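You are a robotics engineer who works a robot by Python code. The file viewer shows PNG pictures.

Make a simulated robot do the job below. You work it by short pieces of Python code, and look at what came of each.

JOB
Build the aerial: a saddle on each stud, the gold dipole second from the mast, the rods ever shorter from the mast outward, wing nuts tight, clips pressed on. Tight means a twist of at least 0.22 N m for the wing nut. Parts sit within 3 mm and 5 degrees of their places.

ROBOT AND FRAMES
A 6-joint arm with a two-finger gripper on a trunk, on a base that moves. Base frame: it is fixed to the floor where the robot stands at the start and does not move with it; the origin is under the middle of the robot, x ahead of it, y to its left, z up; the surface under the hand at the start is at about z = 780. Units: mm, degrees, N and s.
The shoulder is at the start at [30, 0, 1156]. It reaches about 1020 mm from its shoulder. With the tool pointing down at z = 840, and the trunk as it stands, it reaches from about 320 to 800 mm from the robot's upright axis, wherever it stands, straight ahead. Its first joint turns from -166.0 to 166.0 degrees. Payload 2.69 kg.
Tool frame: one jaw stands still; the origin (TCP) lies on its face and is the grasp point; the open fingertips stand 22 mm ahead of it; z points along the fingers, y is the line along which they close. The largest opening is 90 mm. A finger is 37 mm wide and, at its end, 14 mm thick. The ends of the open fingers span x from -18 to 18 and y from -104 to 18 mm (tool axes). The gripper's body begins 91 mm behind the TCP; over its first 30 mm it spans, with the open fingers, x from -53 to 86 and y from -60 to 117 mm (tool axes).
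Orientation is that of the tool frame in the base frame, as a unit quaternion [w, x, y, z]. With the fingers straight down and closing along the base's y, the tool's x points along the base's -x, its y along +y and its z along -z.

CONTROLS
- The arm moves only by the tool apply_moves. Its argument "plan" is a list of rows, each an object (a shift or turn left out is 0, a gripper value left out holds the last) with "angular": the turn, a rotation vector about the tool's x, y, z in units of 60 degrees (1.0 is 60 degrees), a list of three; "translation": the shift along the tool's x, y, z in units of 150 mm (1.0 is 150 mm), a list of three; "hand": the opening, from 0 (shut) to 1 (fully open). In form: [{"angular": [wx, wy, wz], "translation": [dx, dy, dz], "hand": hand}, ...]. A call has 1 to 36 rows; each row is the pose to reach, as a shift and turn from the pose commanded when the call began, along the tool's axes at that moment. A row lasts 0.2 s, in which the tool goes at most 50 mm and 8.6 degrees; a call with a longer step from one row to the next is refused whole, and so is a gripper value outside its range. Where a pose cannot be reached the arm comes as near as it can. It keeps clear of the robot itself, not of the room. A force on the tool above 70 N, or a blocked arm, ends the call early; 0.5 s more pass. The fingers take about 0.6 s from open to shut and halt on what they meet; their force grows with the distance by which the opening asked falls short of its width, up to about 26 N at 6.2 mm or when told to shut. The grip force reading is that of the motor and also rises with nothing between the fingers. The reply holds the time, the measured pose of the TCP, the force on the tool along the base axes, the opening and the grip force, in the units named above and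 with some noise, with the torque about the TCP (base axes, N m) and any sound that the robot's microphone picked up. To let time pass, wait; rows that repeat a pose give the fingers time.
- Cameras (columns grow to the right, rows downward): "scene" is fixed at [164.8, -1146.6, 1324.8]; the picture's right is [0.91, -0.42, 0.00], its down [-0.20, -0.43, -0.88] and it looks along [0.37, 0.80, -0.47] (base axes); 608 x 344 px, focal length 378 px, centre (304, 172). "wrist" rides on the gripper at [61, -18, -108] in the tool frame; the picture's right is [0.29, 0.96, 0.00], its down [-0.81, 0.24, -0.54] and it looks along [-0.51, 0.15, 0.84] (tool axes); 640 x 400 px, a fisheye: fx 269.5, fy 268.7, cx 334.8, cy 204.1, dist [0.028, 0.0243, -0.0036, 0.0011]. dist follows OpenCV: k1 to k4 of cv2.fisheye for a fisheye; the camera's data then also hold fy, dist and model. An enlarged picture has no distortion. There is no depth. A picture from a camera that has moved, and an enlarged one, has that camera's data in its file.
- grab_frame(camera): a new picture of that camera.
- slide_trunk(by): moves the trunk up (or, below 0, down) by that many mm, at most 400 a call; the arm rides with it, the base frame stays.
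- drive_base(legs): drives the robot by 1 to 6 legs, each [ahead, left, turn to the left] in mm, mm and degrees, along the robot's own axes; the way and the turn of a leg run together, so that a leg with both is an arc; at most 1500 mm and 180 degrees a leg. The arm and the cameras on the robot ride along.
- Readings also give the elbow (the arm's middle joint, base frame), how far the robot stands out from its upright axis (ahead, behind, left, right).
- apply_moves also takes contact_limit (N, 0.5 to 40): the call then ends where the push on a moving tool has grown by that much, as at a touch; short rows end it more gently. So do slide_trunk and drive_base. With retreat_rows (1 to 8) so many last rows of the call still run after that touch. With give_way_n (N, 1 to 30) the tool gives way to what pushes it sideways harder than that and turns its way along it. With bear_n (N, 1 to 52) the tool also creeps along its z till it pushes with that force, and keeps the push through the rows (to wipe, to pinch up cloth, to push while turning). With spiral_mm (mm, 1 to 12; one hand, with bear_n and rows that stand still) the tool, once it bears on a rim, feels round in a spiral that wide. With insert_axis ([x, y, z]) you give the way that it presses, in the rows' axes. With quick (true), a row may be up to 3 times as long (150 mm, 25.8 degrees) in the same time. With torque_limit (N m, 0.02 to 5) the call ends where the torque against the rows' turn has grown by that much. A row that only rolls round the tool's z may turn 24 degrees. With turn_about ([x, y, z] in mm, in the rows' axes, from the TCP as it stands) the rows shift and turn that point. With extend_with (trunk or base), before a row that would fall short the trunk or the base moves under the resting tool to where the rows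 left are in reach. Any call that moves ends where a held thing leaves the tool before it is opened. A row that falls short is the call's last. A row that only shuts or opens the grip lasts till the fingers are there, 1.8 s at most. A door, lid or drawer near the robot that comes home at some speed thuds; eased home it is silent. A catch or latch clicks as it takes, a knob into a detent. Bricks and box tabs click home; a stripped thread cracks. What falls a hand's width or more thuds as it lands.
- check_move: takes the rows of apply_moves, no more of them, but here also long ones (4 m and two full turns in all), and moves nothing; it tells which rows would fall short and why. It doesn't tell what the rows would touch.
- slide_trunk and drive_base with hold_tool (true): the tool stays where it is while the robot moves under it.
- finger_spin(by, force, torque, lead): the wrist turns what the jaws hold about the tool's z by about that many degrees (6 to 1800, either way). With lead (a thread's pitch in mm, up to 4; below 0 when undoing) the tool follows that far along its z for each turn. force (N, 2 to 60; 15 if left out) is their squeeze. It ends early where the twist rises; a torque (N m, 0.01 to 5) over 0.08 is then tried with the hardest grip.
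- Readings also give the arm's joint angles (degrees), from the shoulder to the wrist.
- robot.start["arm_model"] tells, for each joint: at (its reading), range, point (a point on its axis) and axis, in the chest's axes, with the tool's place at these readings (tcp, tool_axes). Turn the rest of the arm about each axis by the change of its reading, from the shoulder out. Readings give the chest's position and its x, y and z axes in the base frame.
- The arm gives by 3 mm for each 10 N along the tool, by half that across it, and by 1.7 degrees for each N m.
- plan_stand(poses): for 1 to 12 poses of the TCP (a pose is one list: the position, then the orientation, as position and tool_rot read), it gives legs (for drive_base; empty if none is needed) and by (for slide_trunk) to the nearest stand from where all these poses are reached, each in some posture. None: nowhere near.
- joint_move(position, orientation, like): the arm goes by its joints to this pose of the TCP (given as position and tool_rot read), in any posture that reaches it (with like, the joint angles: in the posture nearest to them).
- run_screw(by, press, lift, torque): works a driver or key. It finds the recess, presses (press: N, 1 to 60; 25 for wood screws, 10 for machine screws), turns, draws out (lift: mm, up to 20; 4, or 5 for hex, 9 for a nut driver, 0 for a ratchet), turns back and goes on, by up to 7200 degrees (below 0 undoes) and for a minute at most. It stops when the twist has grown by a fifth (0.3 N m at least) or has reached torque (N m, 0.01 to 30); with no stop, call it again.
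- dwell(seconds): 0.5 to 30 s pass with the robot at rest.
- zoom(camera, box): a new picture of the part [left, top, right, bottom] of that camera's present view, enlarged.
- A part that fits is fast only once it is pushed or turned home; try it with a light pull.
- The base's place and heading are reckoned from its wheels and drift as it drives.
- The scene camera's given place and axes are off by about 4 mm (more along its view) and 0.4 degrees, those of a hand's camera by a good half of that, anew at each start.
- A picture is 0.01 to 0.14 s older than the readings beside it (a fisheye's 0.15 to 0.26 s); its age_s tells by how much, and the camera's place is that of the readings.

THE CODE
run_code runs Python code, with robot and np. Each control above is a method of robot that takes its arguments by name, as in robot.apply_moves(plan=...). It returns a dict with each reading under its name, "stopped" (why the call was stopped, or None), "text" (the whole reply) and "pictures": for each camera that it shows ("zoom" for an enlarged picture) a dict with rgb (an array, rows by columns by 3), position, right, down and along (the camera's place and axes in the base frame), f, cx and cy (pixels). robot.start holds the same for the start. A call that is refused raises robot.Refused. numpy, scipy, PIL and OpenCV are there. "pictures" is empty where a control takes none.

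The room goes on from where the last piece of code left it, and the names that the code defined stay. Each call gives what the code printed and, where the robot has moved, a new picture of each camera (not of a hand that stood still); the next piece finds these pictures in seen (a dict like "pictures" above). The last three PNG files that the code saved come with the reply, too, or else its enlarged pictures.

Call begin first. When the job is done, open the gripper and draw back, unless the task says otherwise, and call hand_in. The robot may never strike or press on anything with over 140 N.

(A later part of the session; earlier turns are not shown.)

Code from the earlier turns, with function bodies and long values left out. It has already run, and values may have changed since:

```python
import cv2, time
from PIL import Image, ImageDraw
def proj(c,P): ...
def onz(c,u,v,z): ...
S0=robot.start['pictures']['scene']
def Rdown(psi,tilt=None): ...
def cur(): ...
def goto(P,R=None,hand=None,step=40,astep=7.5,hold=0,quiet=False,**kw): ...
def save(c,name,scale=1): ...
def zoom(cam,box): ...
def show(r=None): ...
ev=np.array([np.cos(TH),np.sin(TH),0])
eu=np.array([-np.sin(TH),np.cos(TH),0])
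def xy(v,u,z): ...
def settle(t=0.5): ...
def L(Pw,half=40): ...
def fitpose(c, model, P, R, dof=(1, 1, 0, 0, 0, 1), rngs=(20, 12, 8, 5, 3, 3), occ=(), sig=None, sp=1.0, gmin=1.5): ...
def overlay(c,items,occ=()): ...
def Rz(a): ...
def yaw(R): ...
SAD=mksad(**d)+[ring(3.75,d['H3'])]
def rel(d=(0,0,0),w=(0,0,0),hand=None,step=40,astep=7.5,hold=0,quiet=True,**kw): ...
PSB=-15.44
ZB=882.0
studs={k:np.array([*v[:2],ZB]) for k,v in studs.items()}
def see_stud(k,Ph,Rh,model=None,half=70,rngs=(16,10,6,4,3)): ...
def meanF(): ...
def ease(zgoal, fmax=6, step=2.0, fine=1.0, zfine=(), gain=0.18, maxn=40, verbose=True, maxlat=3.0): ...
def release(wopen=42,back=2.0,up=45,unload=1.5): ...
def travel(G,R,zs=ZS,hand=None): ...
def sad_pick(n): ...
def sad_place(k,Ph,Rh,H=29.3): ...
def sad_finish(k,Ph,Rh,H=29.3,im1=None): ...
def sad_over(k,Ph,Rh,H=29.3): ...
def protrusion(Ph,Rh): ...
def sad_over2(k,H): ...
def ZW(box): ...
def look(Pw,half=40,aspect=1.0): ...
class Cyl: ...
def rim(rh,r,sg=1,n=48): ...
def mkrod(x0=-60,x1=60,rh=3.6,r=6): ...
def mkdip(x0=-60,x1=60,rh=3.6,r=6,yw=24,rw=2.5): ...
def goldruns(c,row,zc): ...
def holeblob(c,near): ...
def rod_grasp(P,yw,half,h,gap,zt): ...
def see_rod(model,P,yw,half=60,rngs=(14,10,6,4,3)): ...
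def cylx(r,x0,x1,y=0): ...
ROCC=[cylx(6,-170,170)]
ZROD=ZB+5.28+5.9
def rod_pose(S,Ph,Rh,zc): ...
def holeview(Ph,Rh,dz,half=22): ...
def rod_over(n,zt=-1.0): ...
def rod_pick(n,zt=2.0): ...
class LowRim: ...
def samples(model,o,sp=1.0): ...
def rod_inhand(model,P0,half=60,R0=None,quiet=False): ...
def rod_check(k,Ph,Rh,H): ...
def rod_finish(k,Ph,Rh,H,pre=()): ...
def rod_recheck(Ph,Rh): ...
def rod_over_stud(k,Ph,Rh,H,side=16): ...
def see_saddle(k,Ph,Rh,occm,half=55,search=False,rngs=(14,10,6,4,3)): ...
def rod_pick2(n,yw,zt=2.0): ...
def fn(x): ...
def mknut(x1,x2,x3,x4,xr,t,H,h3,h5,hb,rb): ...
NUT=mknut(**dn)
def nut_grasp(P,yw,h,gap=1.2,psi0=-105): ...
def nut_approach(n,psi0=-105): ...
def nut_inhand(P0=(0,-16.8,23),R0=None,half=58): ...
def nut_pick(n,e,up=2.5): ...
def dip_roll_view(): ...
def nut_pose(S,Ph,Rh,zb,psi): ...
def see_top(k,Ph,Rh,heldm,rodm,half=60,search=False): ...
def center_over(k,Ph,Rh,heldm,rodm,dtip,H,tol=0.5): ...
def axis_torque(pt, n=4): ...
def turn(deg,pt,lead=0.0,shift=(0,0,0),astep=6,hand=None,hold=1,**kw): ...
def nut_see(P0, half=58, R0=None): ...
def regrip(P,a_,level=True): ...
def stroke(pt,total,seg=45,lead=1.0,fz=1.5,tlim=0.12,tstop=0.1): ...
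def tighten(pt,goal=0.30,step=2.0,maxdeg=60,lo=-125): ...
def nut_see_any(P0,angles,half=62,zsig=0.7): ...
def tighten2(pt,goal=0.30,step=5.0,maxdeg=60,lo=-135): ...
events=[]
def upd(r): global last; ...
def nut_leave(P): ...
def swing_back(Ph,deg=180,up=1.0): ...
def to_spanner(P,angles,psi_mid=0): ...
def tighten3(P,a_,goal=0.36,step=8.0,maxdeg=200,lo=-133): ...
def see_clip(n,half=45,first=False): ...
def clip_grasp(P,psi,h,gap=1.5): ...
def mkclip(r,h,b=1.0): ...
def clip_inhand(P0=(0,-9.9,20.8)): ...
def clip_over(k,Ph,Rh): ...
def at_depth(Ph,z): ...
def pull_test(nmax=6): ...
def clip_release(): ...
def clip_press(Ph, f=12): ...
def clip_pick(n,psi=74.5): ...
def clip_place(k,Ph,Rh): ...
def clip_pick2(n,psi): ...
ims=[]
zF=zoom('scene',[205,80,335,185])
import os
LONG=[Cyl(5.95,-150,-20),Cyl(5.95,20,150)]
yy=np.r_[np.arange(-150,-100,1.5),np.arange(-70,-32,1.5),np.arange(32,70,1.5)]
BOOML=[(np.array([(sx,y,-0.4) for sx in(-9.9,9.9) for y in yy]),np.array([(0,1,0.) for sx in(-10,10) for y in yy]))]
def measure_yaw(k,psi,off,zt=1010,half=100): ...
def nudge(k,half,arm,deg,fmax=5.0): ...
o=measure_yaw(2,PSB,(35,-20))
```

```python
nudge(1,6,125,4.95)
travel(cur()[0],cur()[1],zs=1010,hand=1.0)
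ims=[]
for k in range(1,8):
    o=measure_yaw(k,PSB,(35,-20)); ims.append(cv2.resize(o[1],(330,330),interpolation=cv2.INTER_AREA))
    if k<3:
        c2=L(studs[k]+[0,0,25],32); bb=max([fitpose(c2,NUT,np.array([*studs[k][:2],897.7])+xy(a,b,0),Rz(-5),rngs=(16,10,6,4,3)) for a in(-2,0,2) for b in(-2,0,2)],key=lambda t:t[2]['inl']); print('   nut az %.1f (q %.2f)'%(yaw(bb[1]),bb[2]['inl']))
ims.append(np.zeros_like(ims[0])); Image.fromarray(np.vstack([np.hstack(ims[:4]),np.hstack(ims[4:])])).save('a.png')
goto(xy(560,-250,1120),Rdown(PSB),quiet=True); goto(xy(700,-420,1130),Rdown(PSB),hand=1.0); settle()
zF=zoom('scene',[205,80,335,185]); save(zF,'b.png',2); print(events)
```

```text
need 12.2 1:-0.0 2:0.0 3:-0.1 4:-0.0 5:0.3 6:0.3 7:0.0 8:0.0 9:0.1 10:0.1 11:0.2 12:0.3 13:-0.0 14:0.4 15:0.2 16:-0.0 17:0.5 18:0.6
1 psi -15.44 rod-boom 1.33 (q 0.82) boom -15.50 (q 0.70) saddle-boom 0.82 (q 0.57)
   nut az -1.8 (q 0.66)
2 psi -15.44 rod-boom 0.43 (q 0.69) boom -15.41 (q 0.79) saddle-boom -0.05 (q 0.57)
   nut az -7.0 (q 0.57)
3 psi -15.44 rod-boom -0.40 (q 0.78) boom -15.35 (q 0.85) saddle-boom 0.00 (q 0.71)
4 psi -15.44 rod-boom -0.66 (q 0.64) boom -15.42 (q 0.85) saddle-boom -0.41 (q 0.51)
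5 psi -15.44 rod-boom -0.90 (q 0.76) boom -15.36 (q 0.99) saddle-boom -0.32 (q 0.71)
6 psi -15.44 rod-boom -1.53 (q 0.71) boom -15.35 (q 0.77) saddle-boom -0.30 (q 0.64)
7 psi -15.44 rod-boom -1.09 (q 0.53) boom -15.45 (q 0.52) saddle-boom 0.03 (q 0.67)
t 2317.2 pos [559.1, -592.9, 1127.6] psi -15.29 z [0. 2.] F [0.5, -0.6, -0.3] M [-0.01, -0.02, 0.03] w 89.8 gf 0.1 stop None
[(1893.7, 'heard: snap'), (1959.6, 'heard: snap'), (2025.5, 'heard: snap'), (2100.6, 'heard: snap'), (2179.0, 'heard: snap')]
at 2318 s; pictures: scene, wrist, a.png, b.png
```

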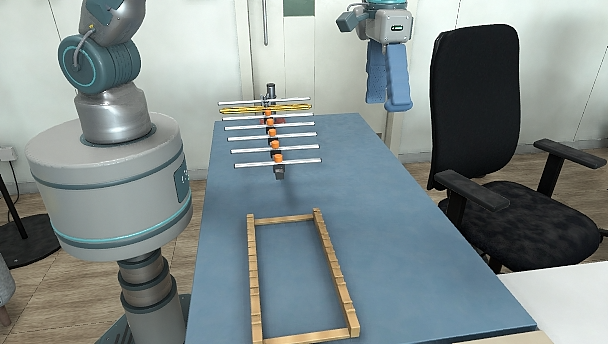

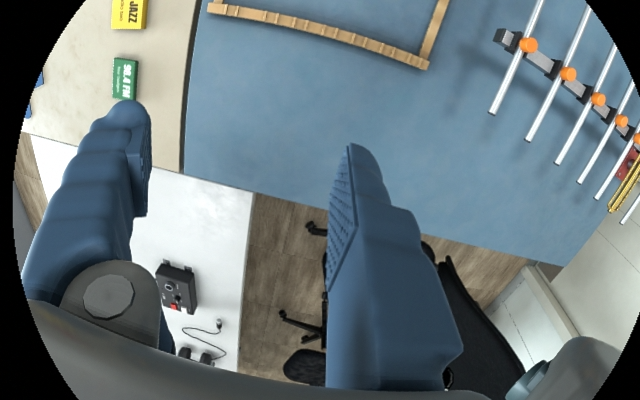

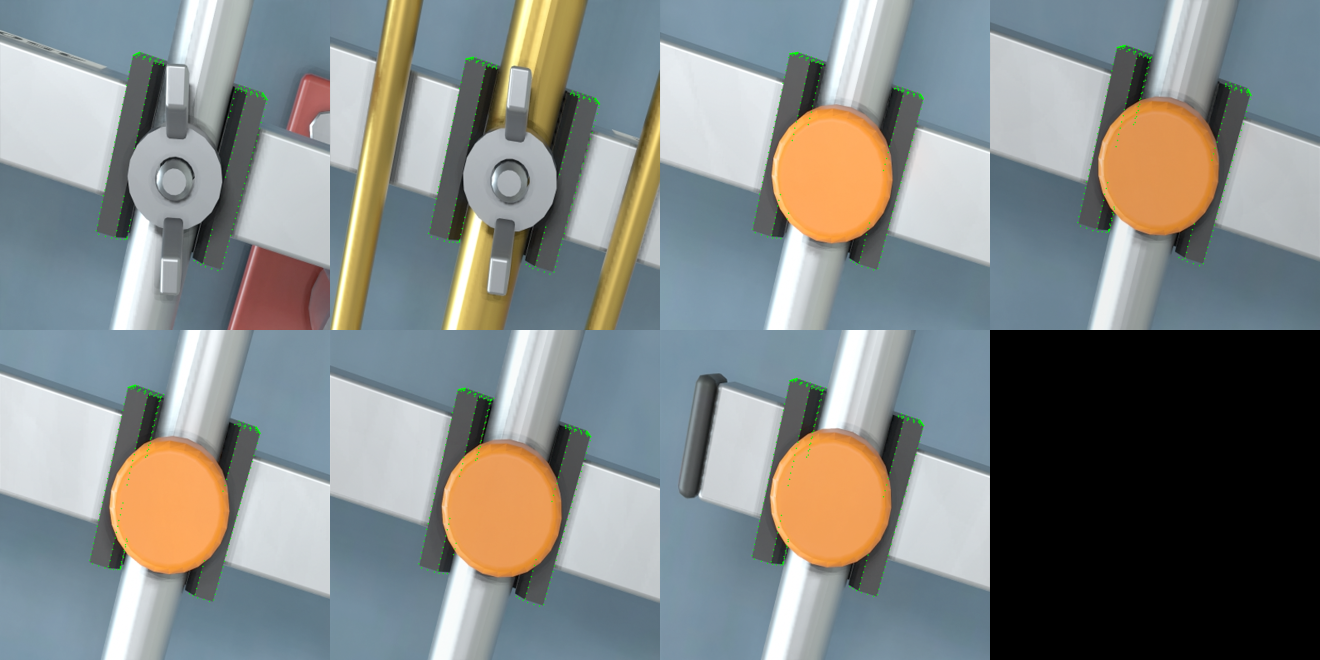

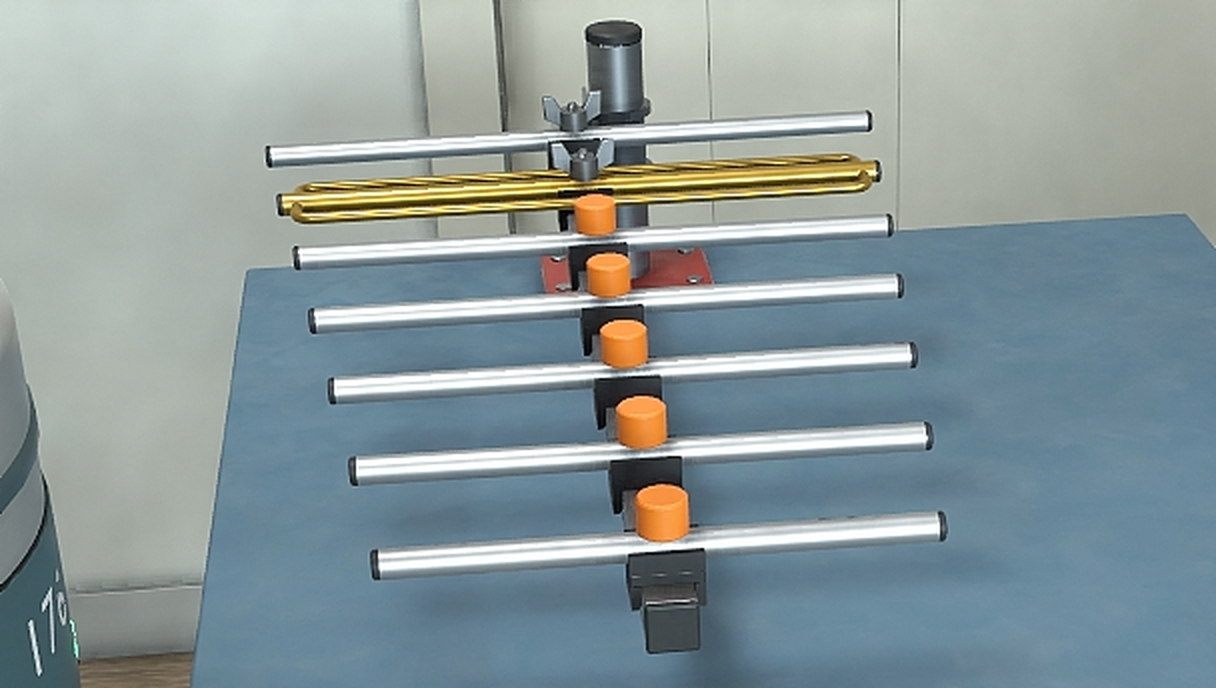

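```python
E=[((265,157),(873,121)),((276,205),(882,170)),((292,258),(893,224)),((308,321),(904,285)),((327,391),(917,354)),((349,472),(933,436)),((370,565),(947,526))]
print([round(float(np.linalg.norm(onz(zF,a[0]/2,a[1]/2,891.5)-onz(zF,b[0]/2,b[1]/2,891.5)))) for a,b in E]); show()
```

```text
[344, 325, 304, 284, 263, 243, 223]
t 2317.7 pos [559.2, -592.9, 1127.6] psi -15.29 z [0. 2.] F [-1.0, 0.2, 0.8] M [0.0, 0.0, 0.02] w 89.8 gf 0.0 stop None
   | mean force: [-0.09, -0.06, 0.29]
at 2318 s; pictures: none, as the robot has not moved
```

Request:
hand_in()

```text
Handed in.
```

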